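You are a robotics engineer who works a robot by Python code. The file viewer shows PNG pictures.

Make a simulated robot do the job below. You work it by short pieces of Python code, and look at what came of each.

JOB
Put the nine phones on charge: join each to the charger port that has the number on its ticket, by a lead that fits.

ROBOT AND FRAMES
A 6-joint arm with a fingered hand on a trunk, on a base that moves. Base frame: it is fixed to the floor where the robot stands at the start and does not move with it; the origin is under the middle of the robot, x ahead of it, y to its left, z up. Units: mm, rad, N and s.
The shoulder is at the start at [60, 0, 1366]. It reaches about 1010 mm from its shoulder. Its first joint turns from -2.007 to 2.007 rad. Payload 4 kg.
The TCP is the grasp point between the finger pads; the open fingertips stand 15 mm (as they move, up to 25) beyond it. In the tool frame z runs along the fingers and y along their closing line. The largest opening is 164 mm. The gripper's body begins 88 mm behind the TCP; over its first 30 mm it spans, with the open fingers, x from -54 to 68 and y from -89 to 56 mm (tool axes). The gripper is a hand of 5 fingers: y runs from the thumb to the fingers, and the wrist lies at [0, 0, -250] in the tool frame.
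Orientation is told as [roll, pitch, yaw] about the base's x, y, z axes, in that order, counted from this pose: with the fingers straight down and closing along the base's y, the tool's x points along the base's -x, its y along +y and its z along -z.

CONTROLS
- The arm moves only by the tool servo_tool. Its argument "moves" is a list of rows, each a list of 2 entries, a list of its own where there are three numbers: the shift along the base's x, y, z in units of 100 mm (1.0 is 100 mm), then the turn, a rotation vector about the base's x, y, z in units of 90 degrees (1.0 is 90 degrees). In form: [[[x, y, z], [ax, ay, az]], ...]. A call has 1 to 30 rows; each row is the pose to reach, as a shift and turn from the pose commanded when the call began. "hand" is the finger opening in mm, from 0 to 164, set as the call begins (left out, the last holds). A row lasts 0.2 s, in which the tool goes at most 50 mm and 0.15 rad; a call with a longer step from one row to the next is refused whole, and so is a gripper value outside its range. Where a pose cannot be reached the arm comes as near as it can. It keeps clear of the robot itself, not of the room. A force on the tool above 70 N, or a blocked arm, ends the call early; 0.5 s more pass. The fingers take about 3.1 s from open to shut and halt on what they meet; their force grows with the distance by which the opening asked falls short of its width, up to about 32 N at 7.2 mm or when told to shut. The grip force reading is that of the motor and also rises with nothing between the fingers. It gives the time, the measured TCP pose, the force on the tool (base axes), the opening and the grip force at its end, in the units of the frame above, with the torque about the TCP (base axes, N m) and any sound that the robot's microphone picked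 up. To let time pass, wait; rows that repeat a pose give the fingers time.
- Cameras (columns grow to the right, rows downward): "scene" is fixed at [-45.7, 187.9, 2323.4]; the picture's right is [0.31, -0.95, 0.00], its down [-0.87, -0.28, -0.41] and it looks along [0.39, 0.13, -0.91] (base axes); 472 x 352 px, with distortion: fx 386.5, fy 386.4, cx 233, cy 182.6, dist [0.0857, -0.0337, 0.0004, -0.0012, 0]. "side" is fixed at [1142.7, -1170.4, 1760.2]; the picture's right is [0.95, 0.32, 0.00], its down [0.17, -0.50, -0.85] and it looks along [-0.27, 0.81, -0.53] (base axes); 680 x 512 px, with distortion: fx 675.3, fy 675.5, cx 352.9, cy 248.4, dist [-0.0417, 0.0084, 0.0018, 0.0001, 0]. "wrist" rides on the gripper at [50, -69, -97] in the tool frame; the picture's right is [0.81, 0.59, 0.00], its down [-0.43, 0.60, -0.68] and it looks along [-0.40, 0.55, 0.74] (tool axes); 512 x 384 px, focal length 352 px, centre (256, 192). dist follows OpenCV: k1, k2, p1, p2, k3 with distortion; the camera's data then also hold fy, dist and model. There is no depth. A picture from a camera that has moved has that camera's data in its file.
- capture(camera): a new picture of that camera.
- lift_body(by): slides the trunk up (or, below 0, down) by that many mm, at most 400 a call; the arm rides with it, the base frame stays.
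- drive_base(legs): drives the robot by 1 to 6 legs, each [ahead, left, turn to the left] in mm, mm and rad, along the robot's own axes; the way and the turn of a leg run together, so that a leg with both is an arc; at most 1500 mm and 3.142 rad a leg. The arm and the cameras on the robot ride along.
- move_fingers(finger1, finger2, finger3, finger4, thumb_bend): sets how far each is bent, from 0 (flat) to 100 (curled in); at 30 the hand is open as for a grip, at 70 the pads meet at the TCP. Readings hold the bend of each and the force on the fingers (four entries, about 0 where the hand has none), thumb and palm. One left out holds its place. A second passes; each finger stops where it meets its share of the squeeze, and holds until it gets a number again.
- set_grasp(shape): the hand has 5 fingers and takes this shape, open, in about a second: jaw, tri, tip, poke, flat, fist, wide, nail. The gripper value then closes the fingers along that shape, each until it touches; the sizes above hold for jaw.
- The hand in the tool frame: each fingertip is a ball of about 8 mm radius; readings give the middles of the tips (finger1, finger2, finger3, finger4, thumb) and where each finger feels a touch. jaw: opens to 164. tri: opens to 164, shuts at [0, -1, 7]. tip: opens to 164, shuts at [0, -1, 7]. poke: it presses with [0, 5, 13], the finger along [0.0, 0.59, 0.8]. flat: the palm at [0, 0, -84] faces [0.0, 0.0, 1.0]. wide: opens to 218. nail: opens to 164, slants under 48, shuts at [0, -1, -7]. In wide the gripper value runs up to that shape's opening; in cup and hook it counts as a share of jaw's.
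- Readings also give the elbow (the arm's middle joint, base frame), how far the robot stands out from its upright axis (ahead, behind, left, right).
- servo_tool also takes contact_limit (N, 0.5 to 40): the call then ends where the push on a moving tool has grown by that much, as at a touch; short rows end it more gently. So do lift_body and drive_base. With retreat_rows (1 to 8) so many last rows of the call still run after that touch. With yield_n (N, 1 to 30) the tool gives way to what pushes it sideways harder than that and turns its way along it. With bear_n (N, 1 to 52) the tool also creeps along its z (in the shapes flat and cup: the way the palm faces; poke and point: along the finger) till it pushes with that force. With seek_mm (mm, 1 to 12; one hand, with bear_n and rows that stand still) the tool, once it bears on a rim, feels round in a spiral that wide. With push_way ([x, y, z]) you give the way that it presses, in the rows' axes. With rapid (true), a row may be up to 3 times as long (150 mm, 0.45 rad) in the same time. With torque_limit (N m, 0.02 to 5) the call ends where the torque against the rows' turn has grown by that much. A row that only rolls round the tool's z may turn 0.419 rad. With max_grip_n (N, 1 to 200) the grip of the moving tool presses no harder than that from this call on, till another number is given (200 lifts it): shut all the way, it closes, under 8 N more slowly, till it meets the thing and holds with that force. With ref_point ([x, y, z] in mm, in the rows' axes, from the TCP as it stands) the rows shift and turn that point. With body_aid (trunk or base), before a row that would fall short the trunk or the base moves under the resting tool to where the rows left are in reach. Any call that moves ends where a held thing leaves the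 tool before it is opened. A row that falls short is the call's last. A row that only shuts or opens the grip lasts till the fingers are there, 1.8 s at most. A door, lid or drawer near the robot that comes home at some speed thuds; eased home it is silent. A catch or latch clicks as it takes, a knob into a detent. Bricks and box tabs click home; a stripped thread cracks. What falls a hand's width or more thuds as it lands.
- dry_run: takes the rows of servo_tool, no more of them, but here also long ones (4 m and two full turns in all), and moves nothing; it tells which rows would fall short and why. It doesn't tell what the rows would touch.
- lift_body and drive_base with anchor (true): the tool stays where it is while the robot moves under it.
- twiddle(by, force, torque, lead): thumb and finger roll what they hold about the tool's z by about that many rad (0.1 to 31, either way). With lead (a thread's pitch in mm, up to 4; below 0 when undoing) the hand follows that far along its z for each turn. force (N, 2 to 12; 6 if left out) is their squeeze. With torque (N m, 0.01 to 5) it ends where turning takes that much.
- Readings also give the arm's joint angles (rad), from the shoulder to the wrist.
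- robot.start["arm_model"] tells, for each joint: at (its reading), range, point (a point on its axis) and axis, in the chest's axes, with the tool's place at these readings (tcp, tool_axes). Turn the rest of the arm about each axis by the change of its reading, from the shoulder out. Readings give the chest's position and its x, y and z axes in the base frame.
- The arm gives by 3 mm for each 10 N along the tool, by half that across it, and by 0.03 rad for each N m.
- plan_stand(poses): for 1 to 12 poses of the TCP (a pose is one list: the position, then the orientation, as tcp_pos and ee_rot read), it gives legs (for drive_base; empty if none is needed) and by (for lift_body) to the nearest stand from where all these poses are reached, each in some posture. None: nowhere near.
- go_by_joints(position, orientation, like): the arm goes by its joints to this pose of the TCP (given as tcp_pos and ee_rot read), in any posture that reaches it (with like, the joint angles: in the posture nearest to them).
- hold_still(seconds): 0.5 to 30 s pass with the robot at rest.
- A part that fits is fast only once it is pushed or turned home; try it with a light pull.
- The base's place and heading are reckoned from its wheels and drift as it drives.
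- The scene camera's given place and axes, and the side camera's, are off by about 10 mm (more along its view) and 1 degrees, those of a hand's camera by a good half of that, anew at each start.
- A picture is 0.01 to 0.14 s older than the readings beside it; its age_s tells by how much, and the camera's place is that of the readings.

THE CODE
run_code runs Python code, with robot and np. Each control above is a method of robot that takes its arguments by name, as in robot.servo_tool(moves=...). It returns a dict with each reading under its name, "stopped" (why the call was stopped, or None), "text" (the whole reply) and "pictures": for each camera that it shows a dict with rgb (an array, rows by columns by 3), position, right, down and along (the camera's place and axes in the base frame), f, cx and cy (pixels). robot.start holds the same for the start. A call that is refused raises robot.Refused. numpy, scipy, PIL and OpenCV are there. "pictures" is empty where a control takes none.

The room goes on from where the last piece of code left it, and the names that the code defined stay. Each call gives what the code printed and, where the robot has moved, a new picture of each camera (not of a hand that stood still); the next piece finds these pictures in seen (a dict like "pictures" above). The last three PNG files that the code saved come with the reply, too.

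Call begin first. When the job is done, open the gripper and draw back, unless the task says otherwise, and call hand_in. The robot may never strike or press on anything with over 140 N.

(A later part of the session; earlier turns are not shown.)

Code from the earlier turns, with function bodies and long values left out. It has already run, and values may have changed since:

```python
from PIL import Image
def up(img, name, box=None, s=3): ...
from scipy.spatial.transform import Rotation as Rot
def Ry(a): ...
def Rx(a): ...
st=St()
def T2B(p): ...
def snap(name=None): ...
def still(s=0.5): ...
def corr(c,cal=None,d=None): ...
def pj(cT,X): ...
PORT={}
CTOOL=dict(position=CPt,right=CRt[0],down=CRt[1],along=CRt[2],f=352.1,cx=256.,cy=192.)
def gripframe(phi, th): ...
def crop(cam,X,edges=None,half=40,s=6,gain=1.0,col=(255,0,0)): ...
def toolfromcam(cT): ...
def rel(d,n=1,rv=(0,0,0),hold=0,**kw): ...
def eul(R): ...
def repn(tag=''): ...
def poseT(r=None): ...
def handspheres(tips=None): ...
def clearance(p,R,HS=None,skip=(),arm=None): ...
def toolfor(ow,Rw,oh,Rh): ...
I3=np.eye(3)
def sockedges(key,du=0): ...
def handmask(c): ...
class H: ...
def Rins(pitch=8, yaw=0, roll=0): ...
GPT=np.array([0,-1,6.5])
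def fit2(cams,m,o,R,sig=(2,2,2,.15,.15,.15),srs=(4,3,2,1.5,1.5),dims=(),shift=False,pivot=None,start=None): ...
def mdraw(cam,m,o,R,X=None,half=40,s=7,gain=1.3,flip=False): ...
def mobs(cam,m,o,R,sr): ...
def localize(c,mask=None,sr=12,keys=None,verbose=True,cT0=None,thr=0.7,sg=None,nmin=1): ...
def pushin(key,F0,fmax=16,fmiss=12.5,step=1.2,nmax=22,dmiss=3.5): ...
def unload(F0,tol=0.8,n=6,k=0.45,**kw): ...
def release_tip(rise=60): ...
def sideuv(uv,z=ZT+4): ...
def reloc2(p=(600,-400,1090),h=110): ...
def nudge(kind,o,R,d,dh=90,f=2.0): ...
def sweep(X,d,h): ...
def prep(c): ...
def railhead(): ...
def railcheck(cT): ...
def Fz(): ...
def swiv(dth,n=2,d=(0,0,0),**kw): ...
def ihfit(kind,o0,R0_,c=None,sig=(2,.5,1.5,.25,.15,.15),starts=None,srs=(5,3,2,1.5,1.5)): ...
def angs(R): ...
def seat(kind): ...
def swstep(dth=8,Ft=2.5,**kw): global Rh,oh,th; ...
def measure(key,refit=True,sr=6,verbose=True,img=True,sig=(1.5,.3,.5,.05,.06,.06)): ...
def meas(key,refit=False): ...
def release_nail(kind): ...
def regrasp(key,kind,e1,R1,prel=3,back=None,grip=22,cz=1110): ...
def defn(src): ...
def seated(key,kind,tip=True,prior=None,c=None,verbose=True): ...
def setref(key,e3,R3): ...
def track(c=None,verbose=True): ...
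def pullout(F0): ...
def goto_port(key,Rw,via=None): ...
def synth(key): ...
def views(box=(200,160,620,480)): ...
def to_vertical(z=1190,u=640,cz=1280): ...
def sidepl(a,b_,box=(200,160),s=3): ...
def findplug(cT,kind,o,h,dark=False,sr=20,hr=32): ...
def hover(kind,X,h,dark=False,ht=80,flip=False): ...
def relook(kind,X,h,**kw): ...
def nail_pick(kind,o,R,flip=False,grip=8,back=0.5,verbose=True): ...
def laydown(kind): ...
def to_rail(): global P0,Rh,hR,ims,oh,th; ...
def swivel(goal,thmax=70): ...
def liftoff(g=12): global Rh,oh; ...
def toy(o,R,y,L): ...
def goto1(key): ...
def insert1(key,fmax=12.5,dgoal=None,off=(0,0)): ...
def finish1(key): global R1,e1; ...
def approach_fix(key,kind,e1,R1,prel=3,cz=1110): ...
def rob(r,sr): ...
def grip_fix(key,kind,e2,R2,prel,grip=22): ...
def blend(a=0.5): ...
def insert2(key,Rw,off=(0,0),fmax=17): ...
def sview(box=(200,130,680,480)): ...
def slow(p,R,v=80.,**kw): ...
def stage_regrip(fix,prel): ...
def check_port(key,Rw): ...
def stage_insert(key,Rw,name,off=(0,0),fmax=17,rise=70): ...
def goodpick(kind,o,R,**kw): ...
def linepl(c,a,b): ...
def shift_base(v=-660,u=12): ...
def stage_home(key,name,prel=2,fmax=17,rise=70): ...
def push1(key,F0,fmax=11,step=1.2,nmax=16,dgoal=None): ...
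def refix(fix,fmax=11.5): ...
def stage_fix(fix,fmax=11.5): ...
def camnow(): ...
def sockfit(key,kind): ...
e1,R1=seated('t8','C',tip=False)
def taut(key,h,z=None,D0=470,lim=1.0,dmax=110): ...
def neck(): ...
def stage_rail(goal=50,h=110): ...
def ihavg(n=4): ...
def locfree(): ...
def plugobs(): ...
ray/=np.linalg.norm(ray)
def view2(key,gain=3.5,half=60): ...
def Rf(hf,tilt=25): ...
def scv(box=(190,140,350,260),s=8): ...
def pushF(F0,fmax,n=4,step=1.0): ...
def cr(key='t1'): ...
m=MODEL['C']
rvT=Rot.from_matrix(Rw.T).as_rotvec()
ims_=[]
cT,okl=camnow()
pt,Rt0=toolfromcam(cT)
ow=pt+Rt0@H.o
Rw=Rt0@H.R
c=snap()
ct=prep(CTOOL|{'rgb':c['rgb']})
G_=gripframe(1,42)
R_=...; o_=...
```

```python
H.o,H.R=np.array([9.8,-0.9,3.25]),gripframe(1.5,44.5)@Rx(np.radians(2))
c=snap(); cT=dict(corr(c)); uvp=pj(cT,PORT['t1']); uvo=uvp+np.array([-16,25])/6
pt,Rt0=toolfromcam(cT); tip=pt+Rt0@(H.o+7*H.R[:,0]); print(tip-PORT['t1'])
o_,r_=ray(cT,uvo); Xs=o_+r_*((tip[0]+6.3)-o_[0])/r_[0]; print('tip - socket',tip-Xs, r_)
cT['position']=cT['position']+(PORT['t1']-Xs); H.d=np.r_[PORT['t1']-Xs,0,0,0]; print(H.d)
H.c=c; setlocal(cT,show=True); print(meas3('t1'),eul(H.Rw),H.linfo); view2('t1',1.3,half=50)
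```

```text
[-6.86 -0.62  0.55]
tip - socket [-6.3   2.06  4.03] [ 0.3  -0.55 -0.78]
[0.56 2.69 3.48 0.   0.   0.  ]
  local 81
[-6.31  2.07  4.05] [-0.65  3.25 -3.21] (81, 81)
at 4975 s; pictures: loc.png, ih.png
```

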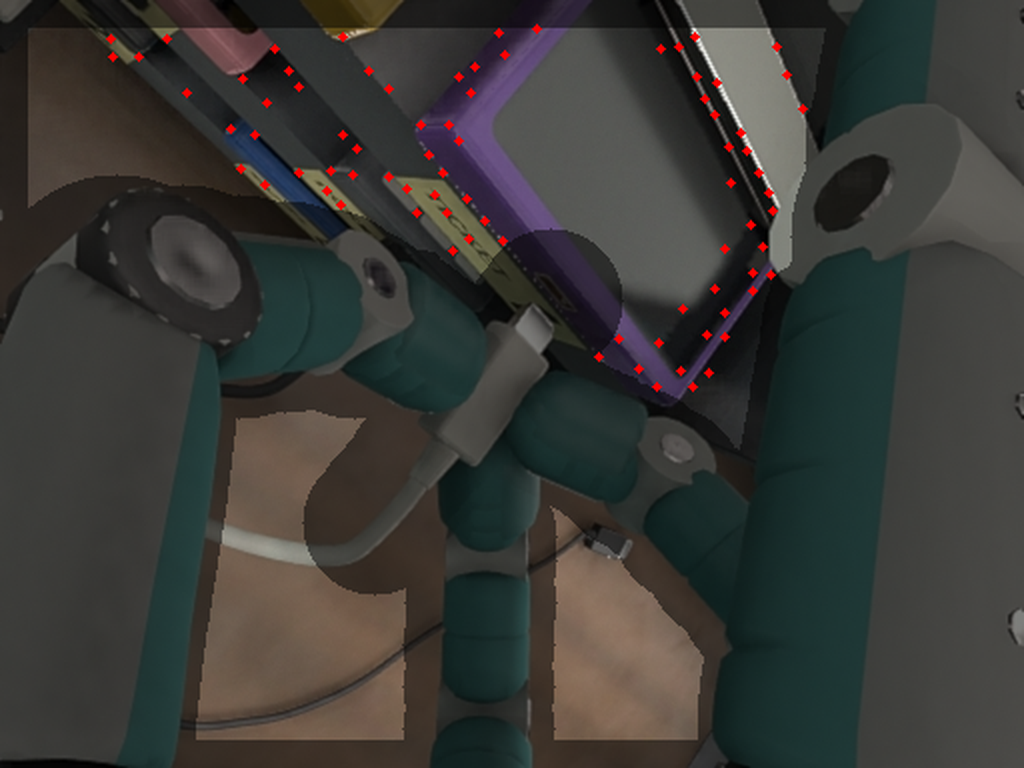

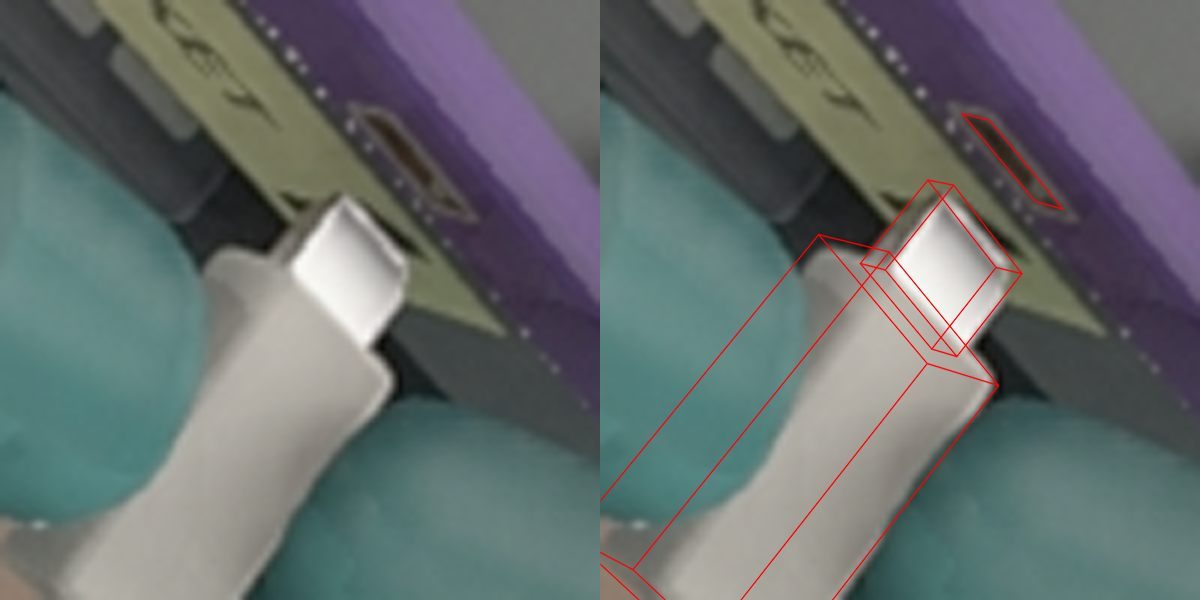

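```python
sh=r_*5.6; cT['position']=cT['position']+sh; H.d[:3]+=sh; setlocal(cT); print(meas3('t1'))
p,R=poseT(); tipv=R@(H.o+7*H.R[:,0]); rel([0,0,0],2,rv=np.radians([0,-2.5,2.0]),hold=3,ref_point=[float(x) for x in T2B(tipv)])
H.off=np.zeros(2); align3('t1',gap=1.5); a=np.array(Image.open('ih.png')); Image.fromarray(a).save('ih2.png')
e,F=push3('t1',H.F0,fmax=3.5,step=0.8,nmax=6)
```

```text
local 82
[-4.61 -1.03 -0.31]
   align [[-4.0, -1.2, -1.0, (79, 23)], [-2.3, -0.7, -1.0, (76, 25)], [-1.5, -0.3, 1.0, (72, 25)], [-1.8, 0.2, -0.3, (73, 23)]]
   push -1.4,0.9,1.0|0.1,-0.0,0.4  -0.8,-0.2,-0.2|-0.3,-0.1,0.1  -0.2,0.0,-0.0|-0.1,-0.2,-0.3  0.4,-0.1,-0.2|-1.2,0.2,-0.2  1.3,-0.8,-0.5|-1.6,0.5,-0.4  1.4,-0.7,-0.6|-2.3,-0.1,-0.3
at 4985 s; pictures: scene, wrist, side, ih2.png, ih.png
```

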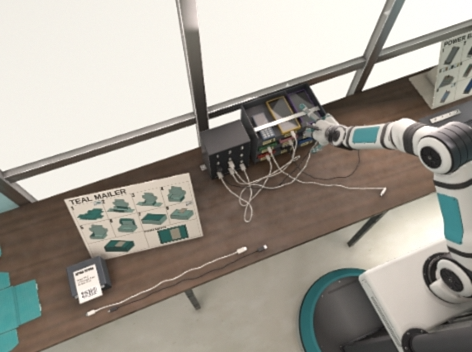

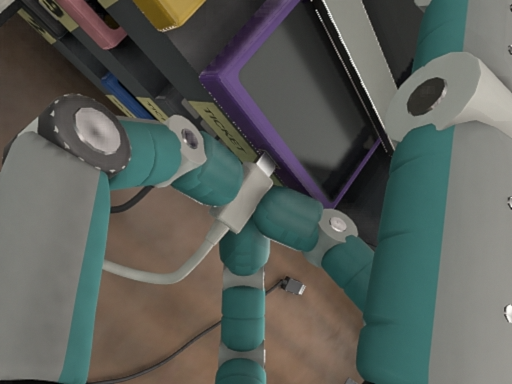

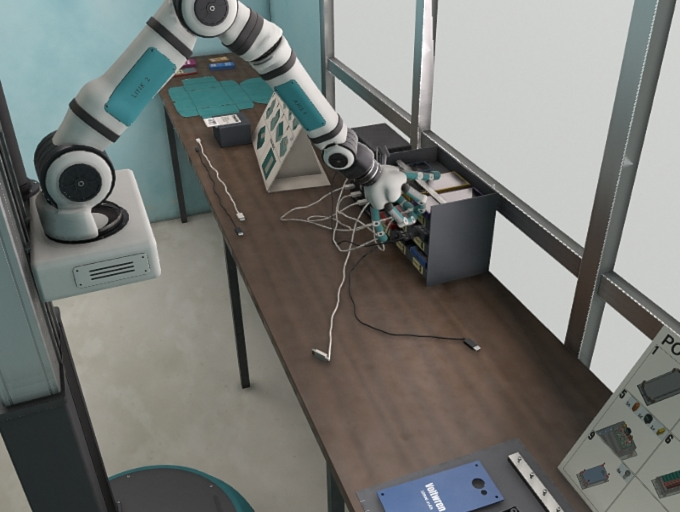

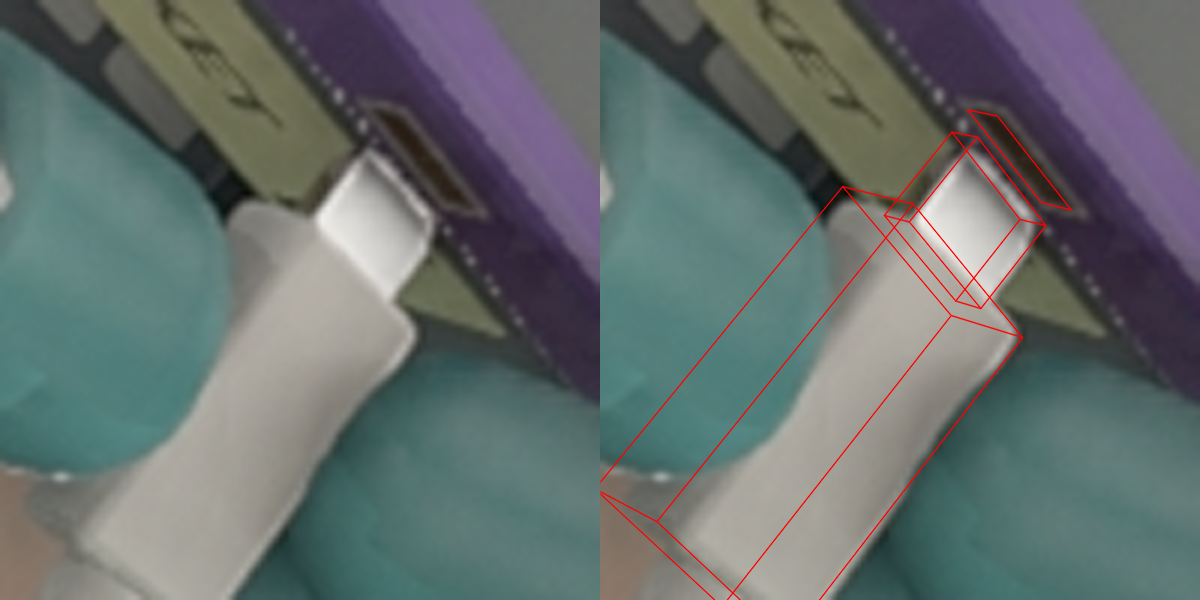

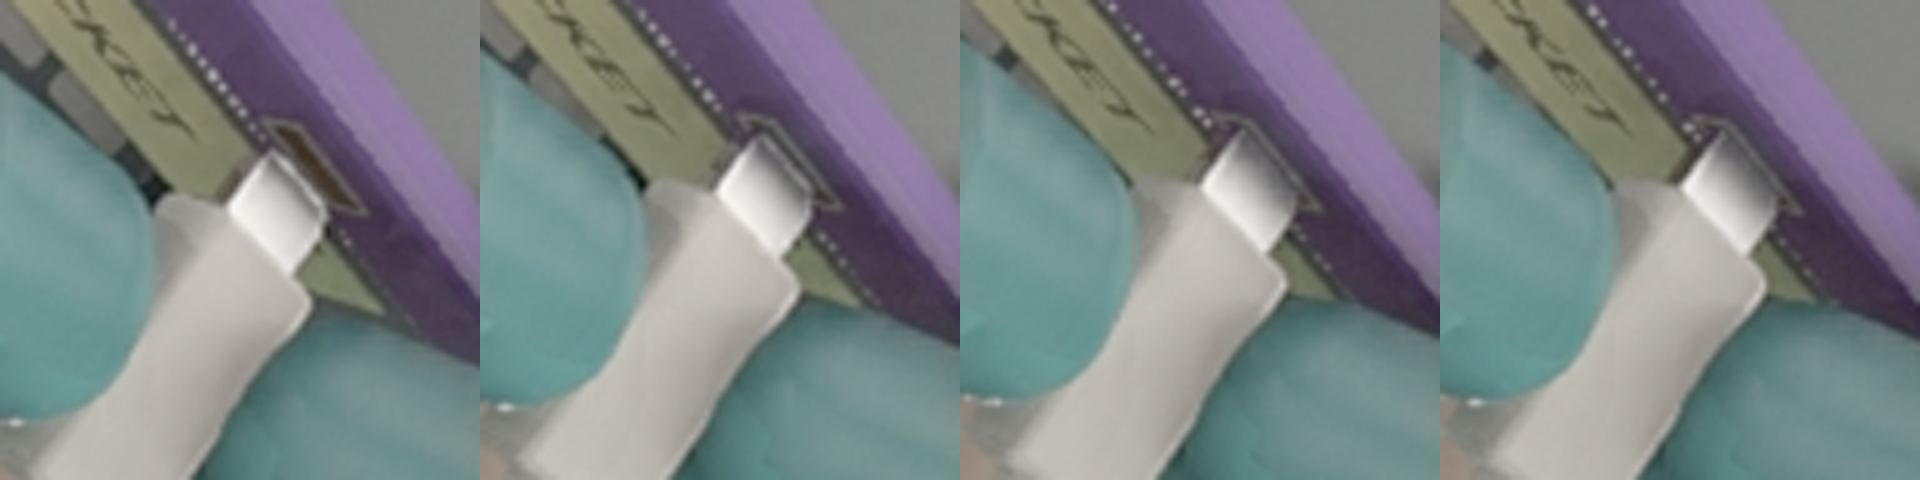

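```python
rel([0,0,0],1,hold=3,max_grip_n=11)
e,F=push3('t1',H.F0,fmax=7,step=0.9,nmax=8); repn('')
```

```text
push 2.1,-0.4,0.2|-3.5,0.3,-0.2  2.5,-0.4,0.2|-4.9,-0.0,-0.4  3.2,-0.7,-0.1|-6.5,-0.1,-0.2  3.0,-0.5,0.3|-6.5,0.5,-0.1  3.8,-0.7,-0.3|-7.3,0.4,-0.0
 p [ 754.43 -440.06 1028.5 ] w 11.7 gf 11.1 ff [0.0, 8.4, 8.0, 0.0, 12.4, 0.0] F [-7.11  0.49 -0.24] tips [6.3, 11.5, -8.1] [-6.5, 10.0, -8.8] [0.1, -13.3, -8.2] [[4.1, 6.3, -2.8], [-5.9, 6.3, -7.7], [0.9, -8.5, -5.6]]
at 4990 s; pictures: scene, wrist, side, ih.png
```

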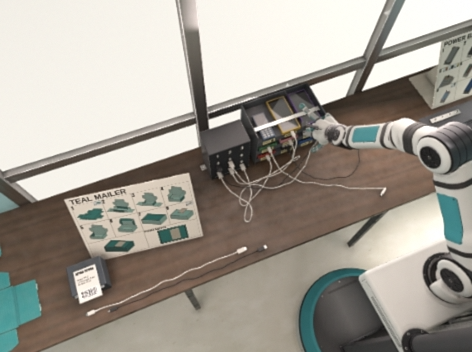

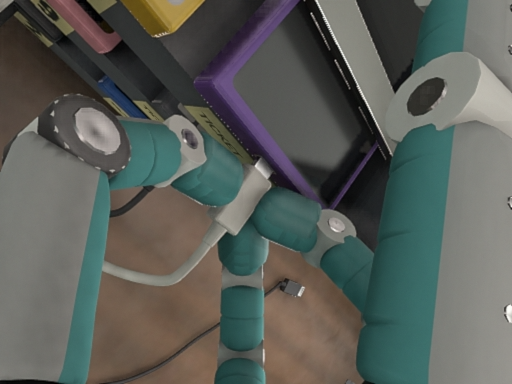

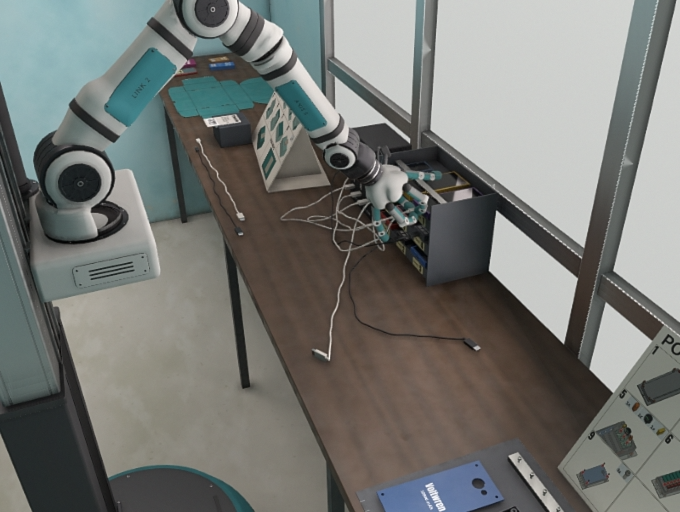

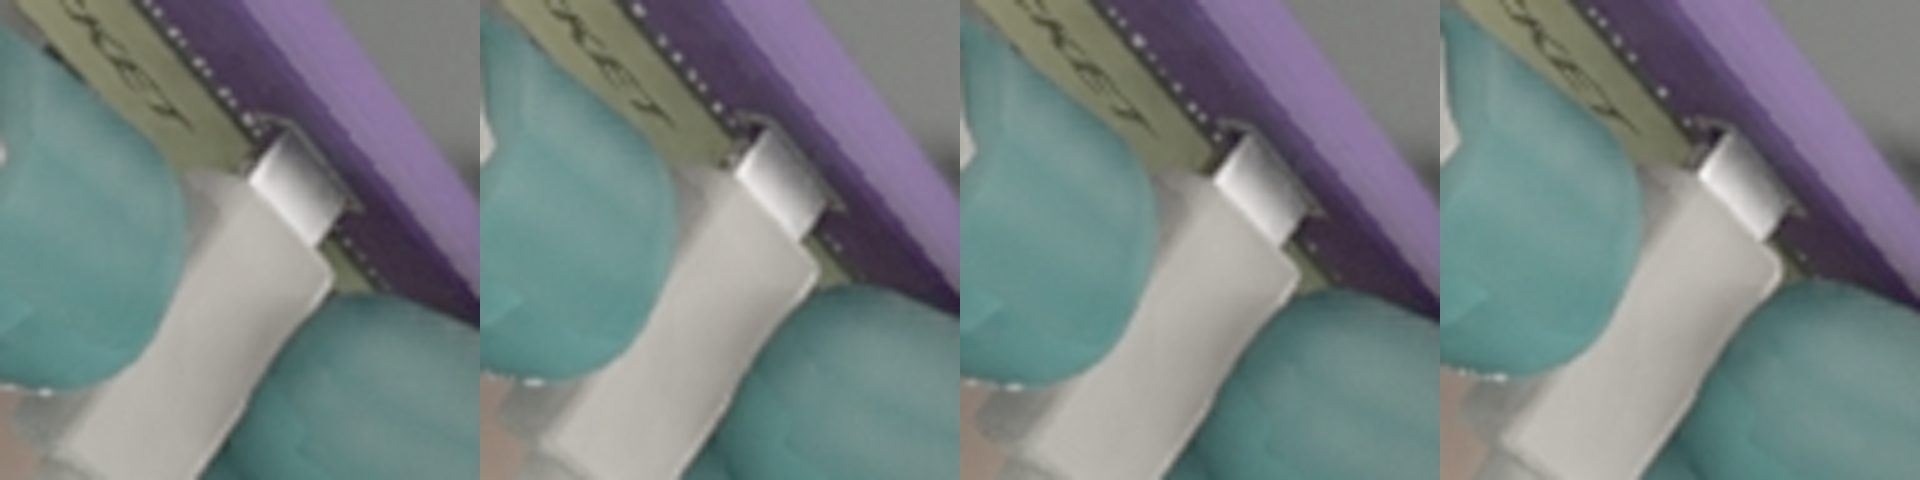

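```python
e,F=push3('t1',H.F0,fmax=9,step=0.9,nmax=4); repn('')
print(meas3('t1',refit=True),eul(H.Rw))
```

```text
push 4.1,-0.8,-0.4|-7.8,0.5,0.5  6.7,-0.4,-0.3|-6.7,-0.0,0.7
 p [ 757.45 -441.1  1028.5 ] w 11.7 gf 11.3 ff [0.0, 8.8, 5.8, 0.0, 11.5, 0.0] F [-6.48  0.05  0.54] tips [6.3, 11.5, -8.1] [-6.5, 10.0, -8.8] [0.1, -13.3, -8.2] [[4.9, 6.2, -2.6], [-4.6, 5.6, -8.9], [0.5, -7.8, -3.7]] 
[ 5.32 -0.33 -1.08] [ 1.54  2.51 -0.84]
at 4992 s; pictures: scene, wrist, side, ih.png
```

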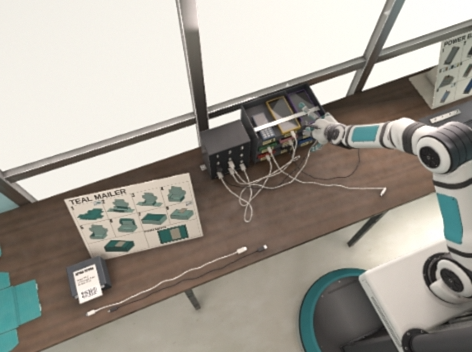

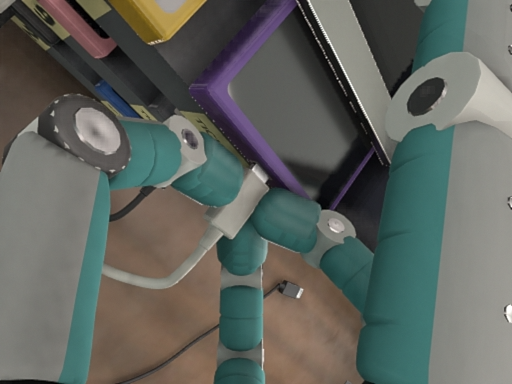

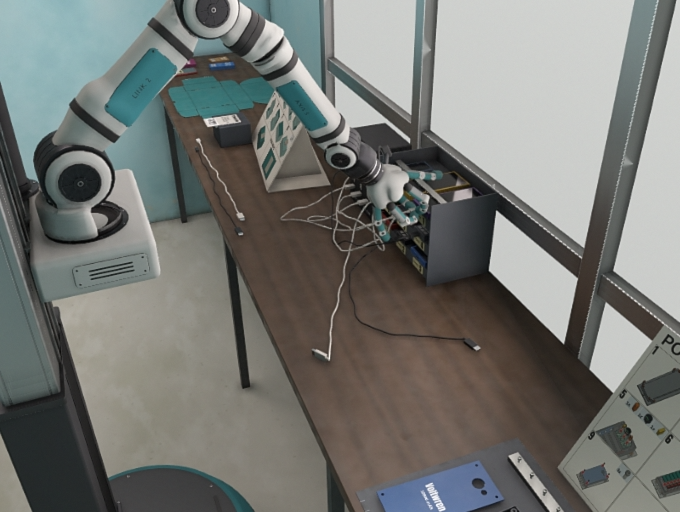

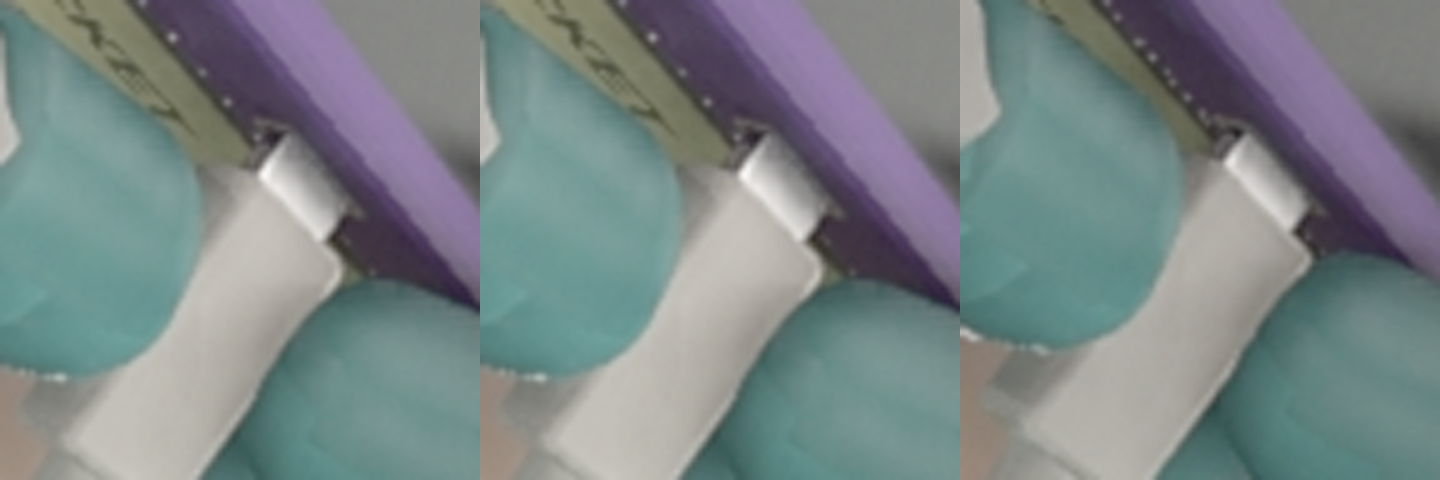

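```python
finish2('t1',fmax=5); print(e1,eul(R1)); sc=sview()
```

```text
unload [-0.1  0.1  0.3]
  fit [-2.8 -0.2  0.1] [0.6 1.5 1.4] 20.7 False
  fit [-3.2  0.3 -0. ] [-0.7 -4.3  2.3] 40.3 False
  fit [-3.2  0.2  0.1] [-1.  -0.1 -0.4] 47.1 True
[-3.22  0.24  0.13] [-0.99 -0.05 -0.39]
at 5002 s; pictures: scene, wrist, side, ih.png, side.png
```

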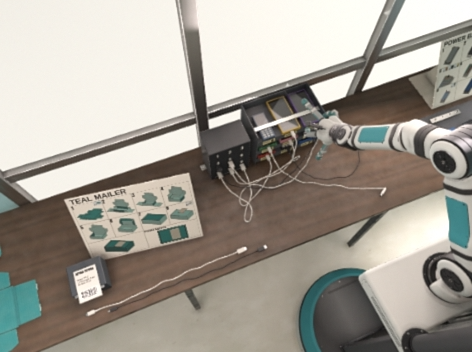

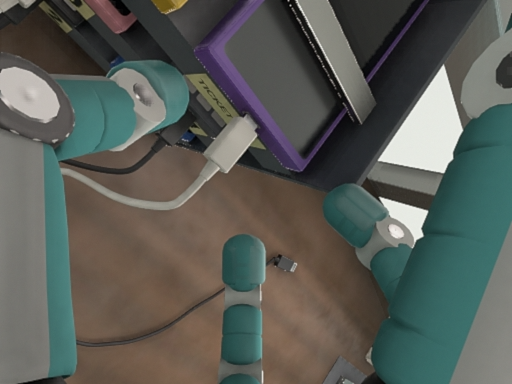

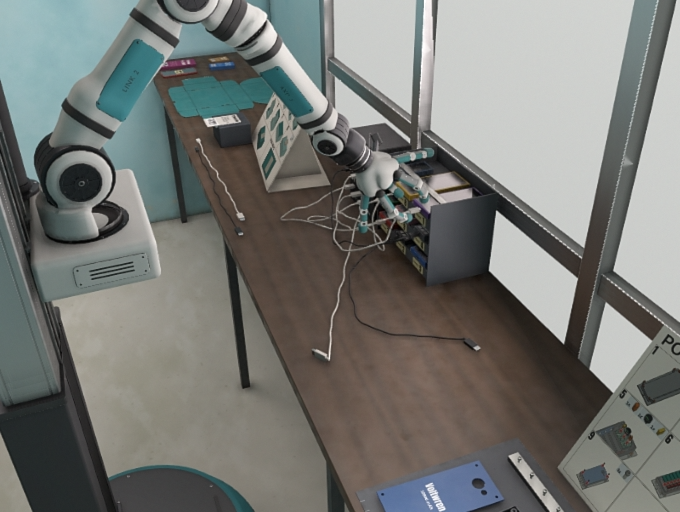

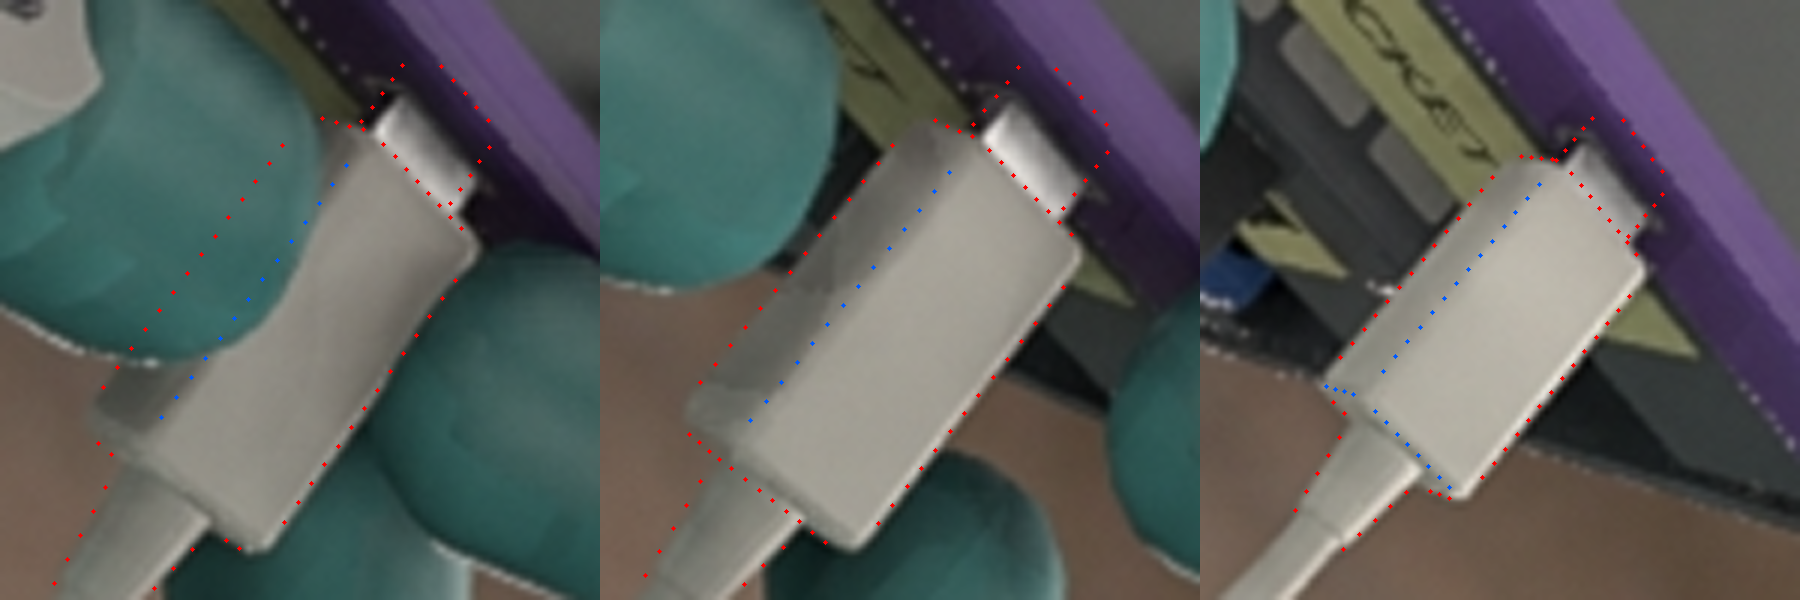

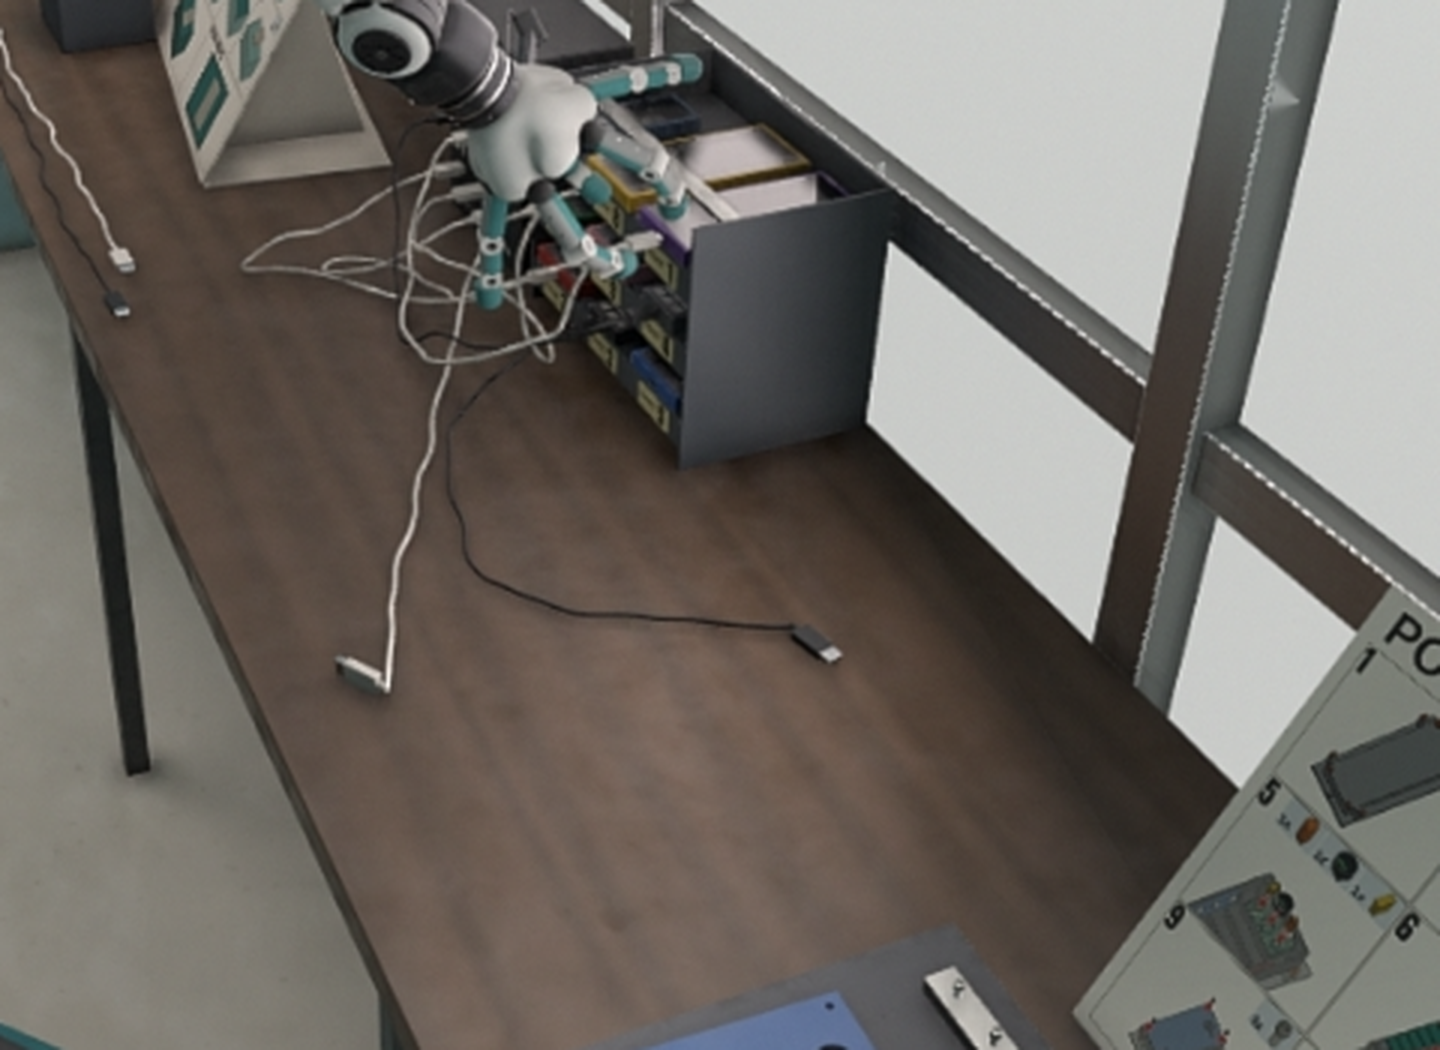

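```python
approach_first('t1','C',e1,R1,5); sc=sview(); up(snap()['rgb'],'w.png',s=2)
```

```text
base [  15.69 -662.69    0.84]
at 5019 s; pictures: scene, wrist, side, side.png, w.png
```

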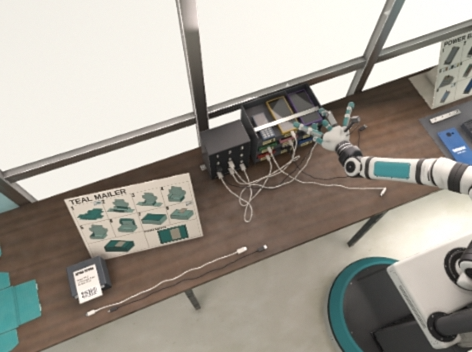

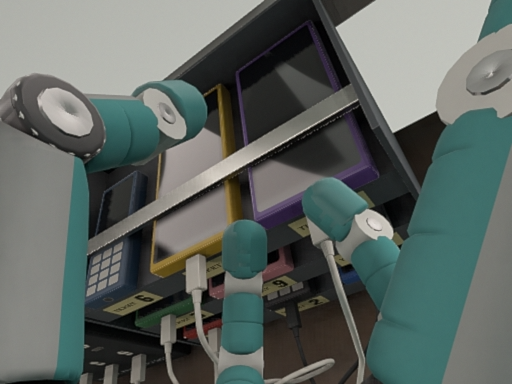

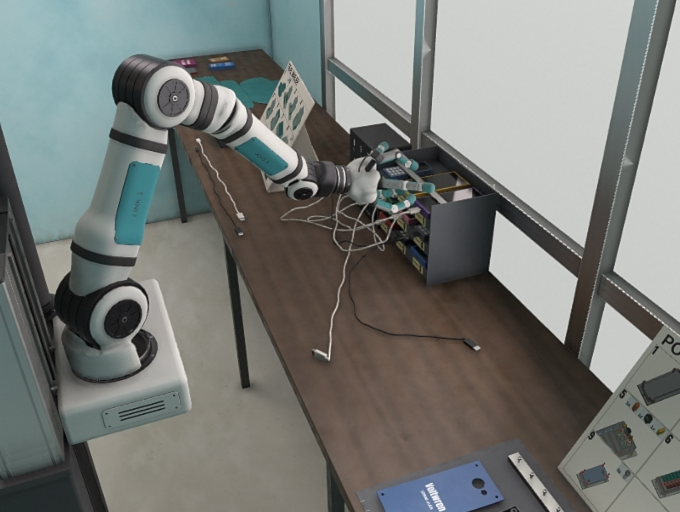

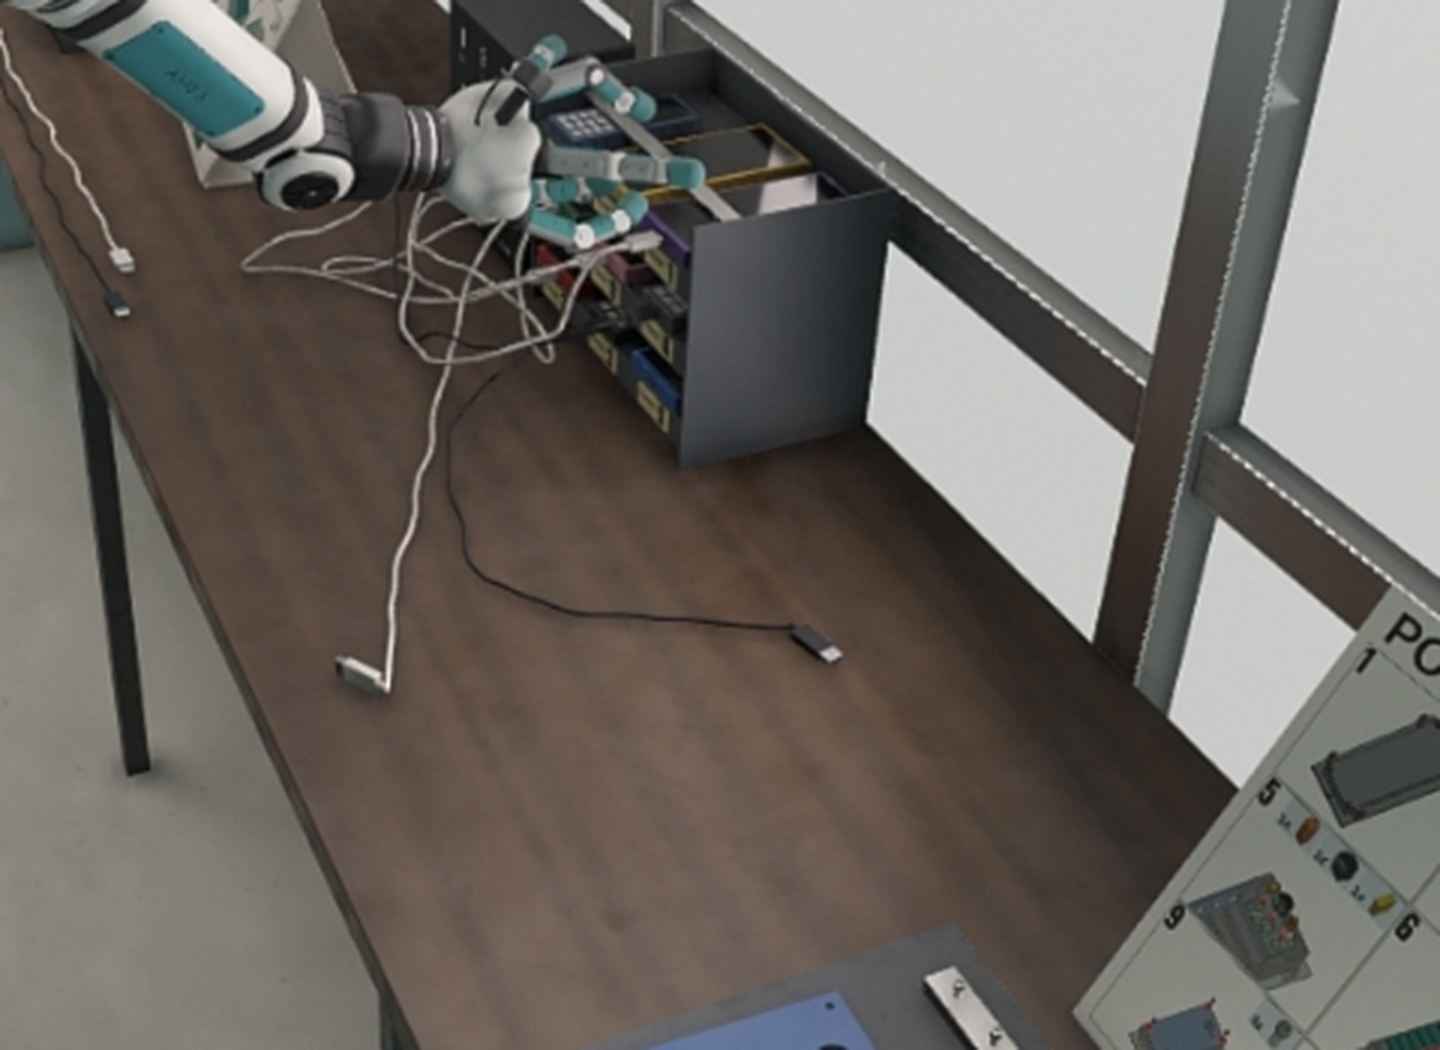

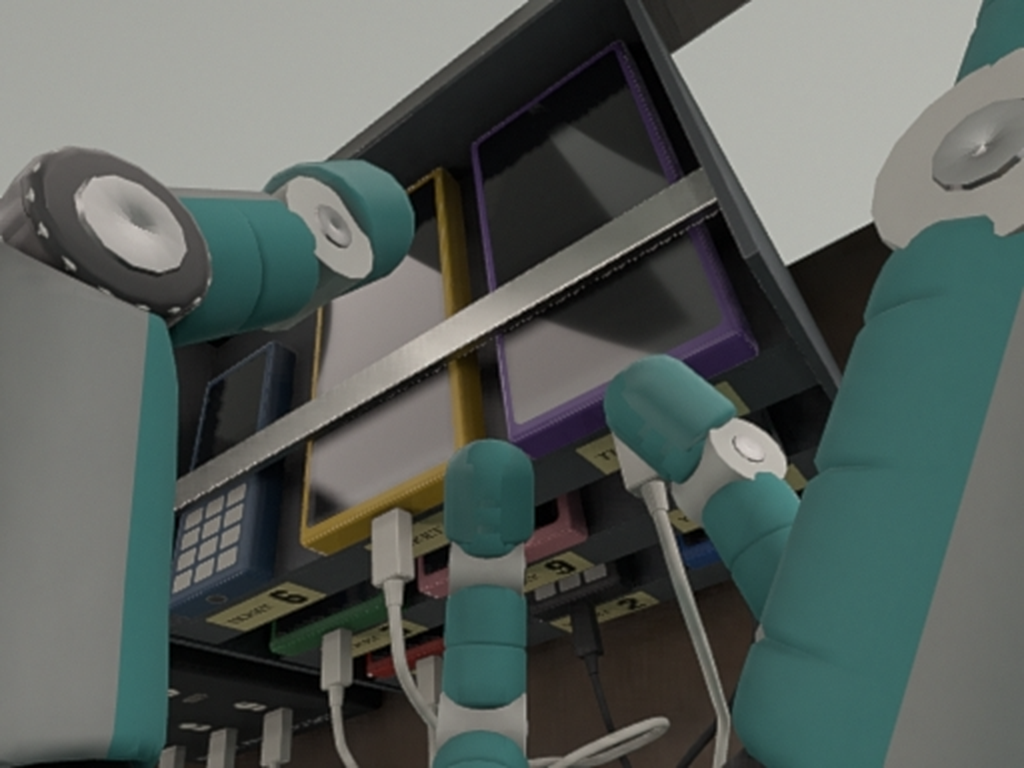

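```python
pb=np.array([(625,246),(595,258),(578,280),(562,325),(530,345),(470,358),(425,360),(405,335)])/3+[200,130]
X=curve3(H.v[0],[(655,495),(680,570),(705,650),(722,720),(718,765)],sc,pb*2)
back=m['L']-9; G=PORT['t1']+e1-back*R1[:,0]; Rg=Rins(5,0); pg=G-Rg@GPT
S_,nm=handspheres()
for s_,n_ in zip(S_,nm):
    if n_.startswith(('finger2','finger3')): print(n_,(pg+Rg@s_[:3]).round(0),s_[3])
```

```text
(655, 495) [ 738. -441. 1034.] 0.3
(680, 570) [ 719. -441. 1030.] 0.0
(705, 650) [ 704. -436. 1011.] 0.1
(722, 720) [ 697. -418.  960.] 0.1
(718, 765) [ 687. -408.  947.] 0.0
finger2.0 [ 659. -469.  999.] 9.5
finger2.0 [ 672. -471.  995.] 9.5
finger2.0 [ 684. -473.  991.] 9.5
finger2.0 [ 697. -476.  987.] 9.5
finger2.1 [ 705. -474.  988.] 9.5
finger2.1 [ 713. -472.  990.] 9.5
finger2.1 [ 721. -470.  992.] 9.5
finger2.1 [ 729. -469.  994.] 9.5
finger2.2 [ 733. -466.  996.] 9.5
finger2.2 [ 738. -464.  999.] 8.0
finger2.2 [ 743. -462. 1002.] 8.0
finger2.2 [ 748. -459. 1005.] 8.0
finger3.0 [ 659. -410.  999.] 9.5
finger3.0 [ 672. -407.  995.] 9.5
finger3.0 [ 684. -405.  991.] 9.5
finger3.0 [ 697. -403.  987.] 9.5
finger3.1 [ 705. -405.  988.] 9.5
finger3.1 [ 713. -407.  990.] 9.5
finger3.1 [ 721. -408.  992.] 9.5
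finger3.1 [ 728. -410.  994.] 9.5
finger3.2 [ 733. -413.  997.] 9.5
finger3.2 [ 738. -415.  999.] 8.0
finger3.2 [ 743. -417. 1002.] 8.0
finger3.2 [ 748. -419. 1005.] 8.0
at 5019 s; pictures: none, as the robot has not moved
```

```python
approach_last('t1','C',e1,R1,5); grip_fix('t1','C',H.e2,H.R2,5); Image.fromarray(H.im).save('ih.png')
```

```text
  seated t1 [-2.84 -0.27  0.1 ] [-0.5 -2.4  0.5] 82 0.34 54.6 
  q [-0.482, 0.531, 0.0, 2.014, 0.621, -0.969, 2.813]
  seated t1 [-2.92 -0.36  0.18] [-0.3 -2.5  0.4] 82 0.33 57.2 
  seated t1 [-3.98 -0.2  -0.08] [-1.  -5.9  1.1] 58 0.47 31.3 
  grip err [-0.4 -0.7  1.4] F [-0.1  0.3 -0.4]
  gripped p [ 745.83 -442.   1032.1 ] w 4.9 gf 22.1 ff [0.0, 15.3, 12.9, 0.1, 21.1, 0.1] F [0.41 0.59 0.34] tips [5.1, 7.7, 6.7] [-5.7, 7.9, 6.4] [-0.1, -9.4, 6.0] [[4.9, 4.2, 7.5], [-4.0, 3.7, 6.3], [0.1, -4.7, 5.9]] 
  seated t1 [-3.11 -0.46 -0.05] [-1.1 -4.7  4.6] 33 0.82 8.4 NO LOC
  inhand [-2.66 -2.79 19.05] [ 7.2 -4.4 -0.1]
at 5032 s; pictures: scene, wrist, side, ih.png
```

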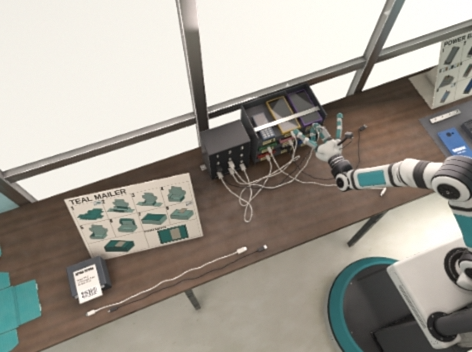

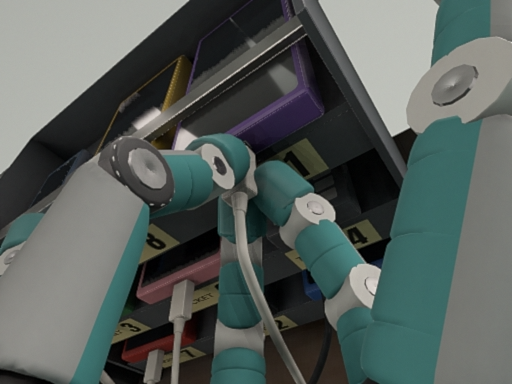

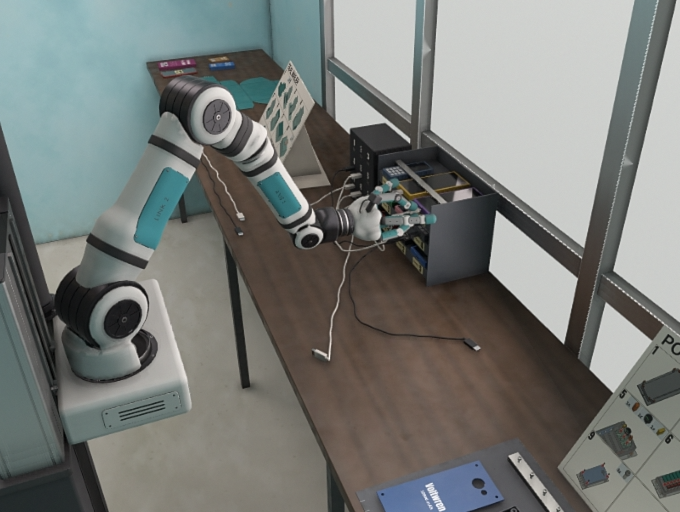

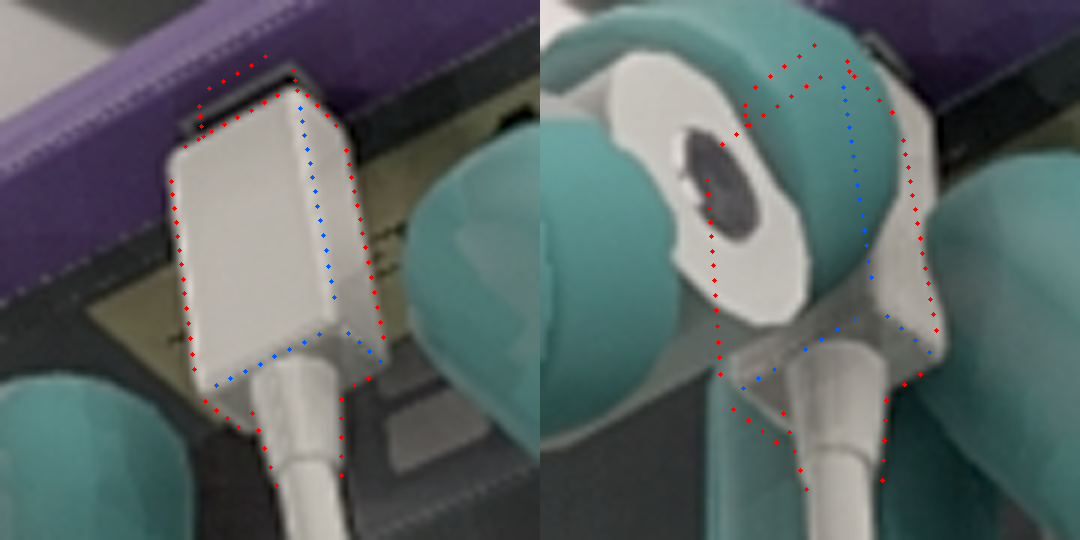

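```python
print(H.d)
c=snap()
for sr in (3,6):
    cT0=dict(corr(c)); cT0['position']=cT0['position']+H.d[:3]
    cc,d=localize(c,mask=handmask(c),sr=sr,cT0=cT0); print(d)
```

```text
[0.   0.   0.49 0.   0.   0.  ]
localize: too few 0
0
  loc ['td7'] rms 0.03 d [-1.07  1.66  0.47] [0.03 0.01 0.02]
[-1.07  1.66  0.47  0.    0.    0.  ]
at 5032 s; pictures: none, as the robot has not moved
```

```python
defn('''
def seated(key,kind,tip=True,prior=None,c=None,verbose=True):
    c=c or snap(); hm=handmask(c); cc,d=localize(c,mask=hm,sr=4,verbose=False)
    if cc is None: cc,d=localize(c,mask=hm,sr=8,verbose=False)
    if cc is not None:
        c2,d2=localize(c,mask=hm,sr=3,verbose=False,cT0=cc); cc=c2 or cc
    cT=prep((cc or corr(c))|{'tipshape':tip}); m=MODEL[kind]|{'nonose':1}
    if prior is None: o0,R0_=PORT[key]-[1,0,0],Ry(np.radians(-2)); sig=(3,.25,.25,.05,.07,.07); starts=[[du,0,0,0,0,0] for du in(1.5,0,-1.5,-3)]
    else: o0,R0_=PORT[key]+prior[0],prior[1]; sig=(.7,.25,.25,.02,.04,.04); starts=[[0,0,0,0,a,b_] for a,b_ in((0,0),(.04,0),(-.04,0),(0,.04),(0,-.04))]
    o,R,_,info=max((fit2([cT],m,o0,R0_,sig=sig,pivot=[0,0,0],start=s_,srs=(3,2,1.5,1.5)) for s_ in starts),key=lambda r:r[3]['score'])
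    if verbose: print('  seated',key,(o-PORT[key]).round(2),eul(R).round(1),info['n'],info['rms'],info['score'],'' if cc else 'NO LOC')
    H.sim=mdraw(cT,m,o,R,X=o-R[:,0]*14,half=45,s=6,gain=2.2 if H.dark else 1.3); H.cT=cT; H.score=info['score']
    return o-PORT[key],R
''')
e3,R3=seated('t1','C',tip=True,prior=(np.array([-3.1,-0.3,0.1]),Rot.from_euler('xyz',[0,-3,0.5],degrees=True).as_matrix()))
print(H.cT['position']-corr(snap())['position'])
Image.fromarray(np.hstack([H.sim,crop(H.cT,PORT['t1']-[14,0,0],sockedges('t1'),45,6,1.3)])).save('ih.png')
```

```text
seated t1 [-3.27 -0.33 -0.07] [-0.4 -3.9  0.2] 41 0.59 16.6 
[-0.93  2.01  0.61]
at 5032 s; pictures: ih.png
```

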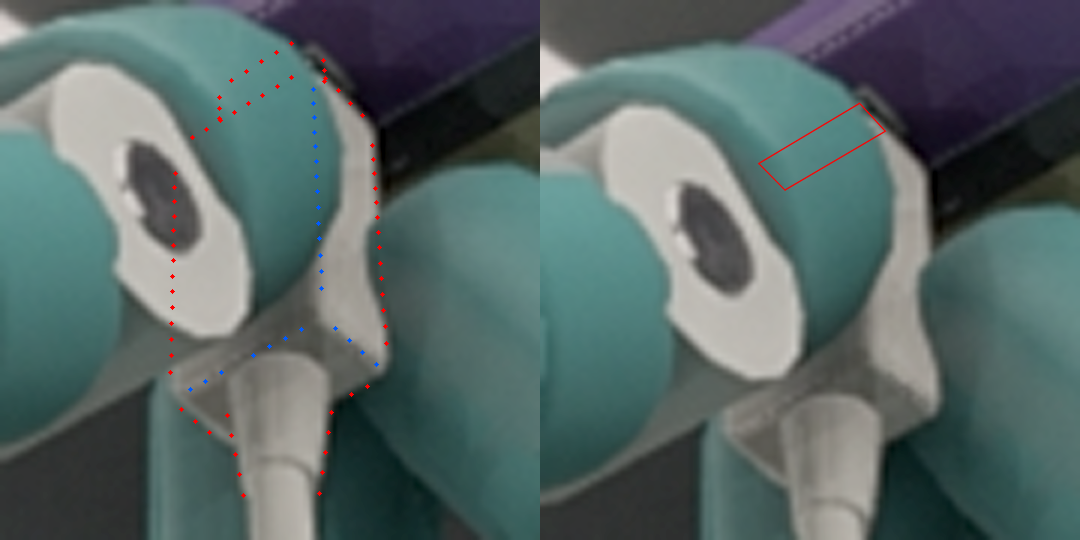

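```python
setref('t1',e3,R3); print('  inhand',H.o.round(2),eul(H.R@Rins(0)).round(1),H.sc0)
H.d=np.r_[-0.9,1.9,0.6,0,0,0]
pullout(H.F0); track(); Image.fromarray(H.tim).save('ih.png')
for a in (0,-2,-4): check_port('t5',Ry(np.radians(a)))
```

```text
inhand [-0.69 -2.17 19.86] [6.4 0.1 0.1] 16.9
  pull [3.0, 0.3, 0.0, 0.2]
  track d [ 0.36 -0.19 -0.27] [-0.2  1.  -0.6] 20.9 ref 16.9
  tool [0.1 5.4 0.8] 0.0 [-0.46  0.92  0.    1.89  0.51 -1.18  2.98] (5.3, 'rack', 'thumb_bend.2')
  tool [0.  3.4 0.8] 0.0 [-0.46  0.94  0.    1.87  0.5  -1.22  2.99] (3.7, 'table', 'wrist')
  tool [0.  1.4 0.8] 0.0 [-0.46  0.97  0.    1.86  0.49 -1.27  3.  ] (-5.7, 'table', 'wrist')
at 5037 s; pictures: scene, wrist, side, ih.png
```

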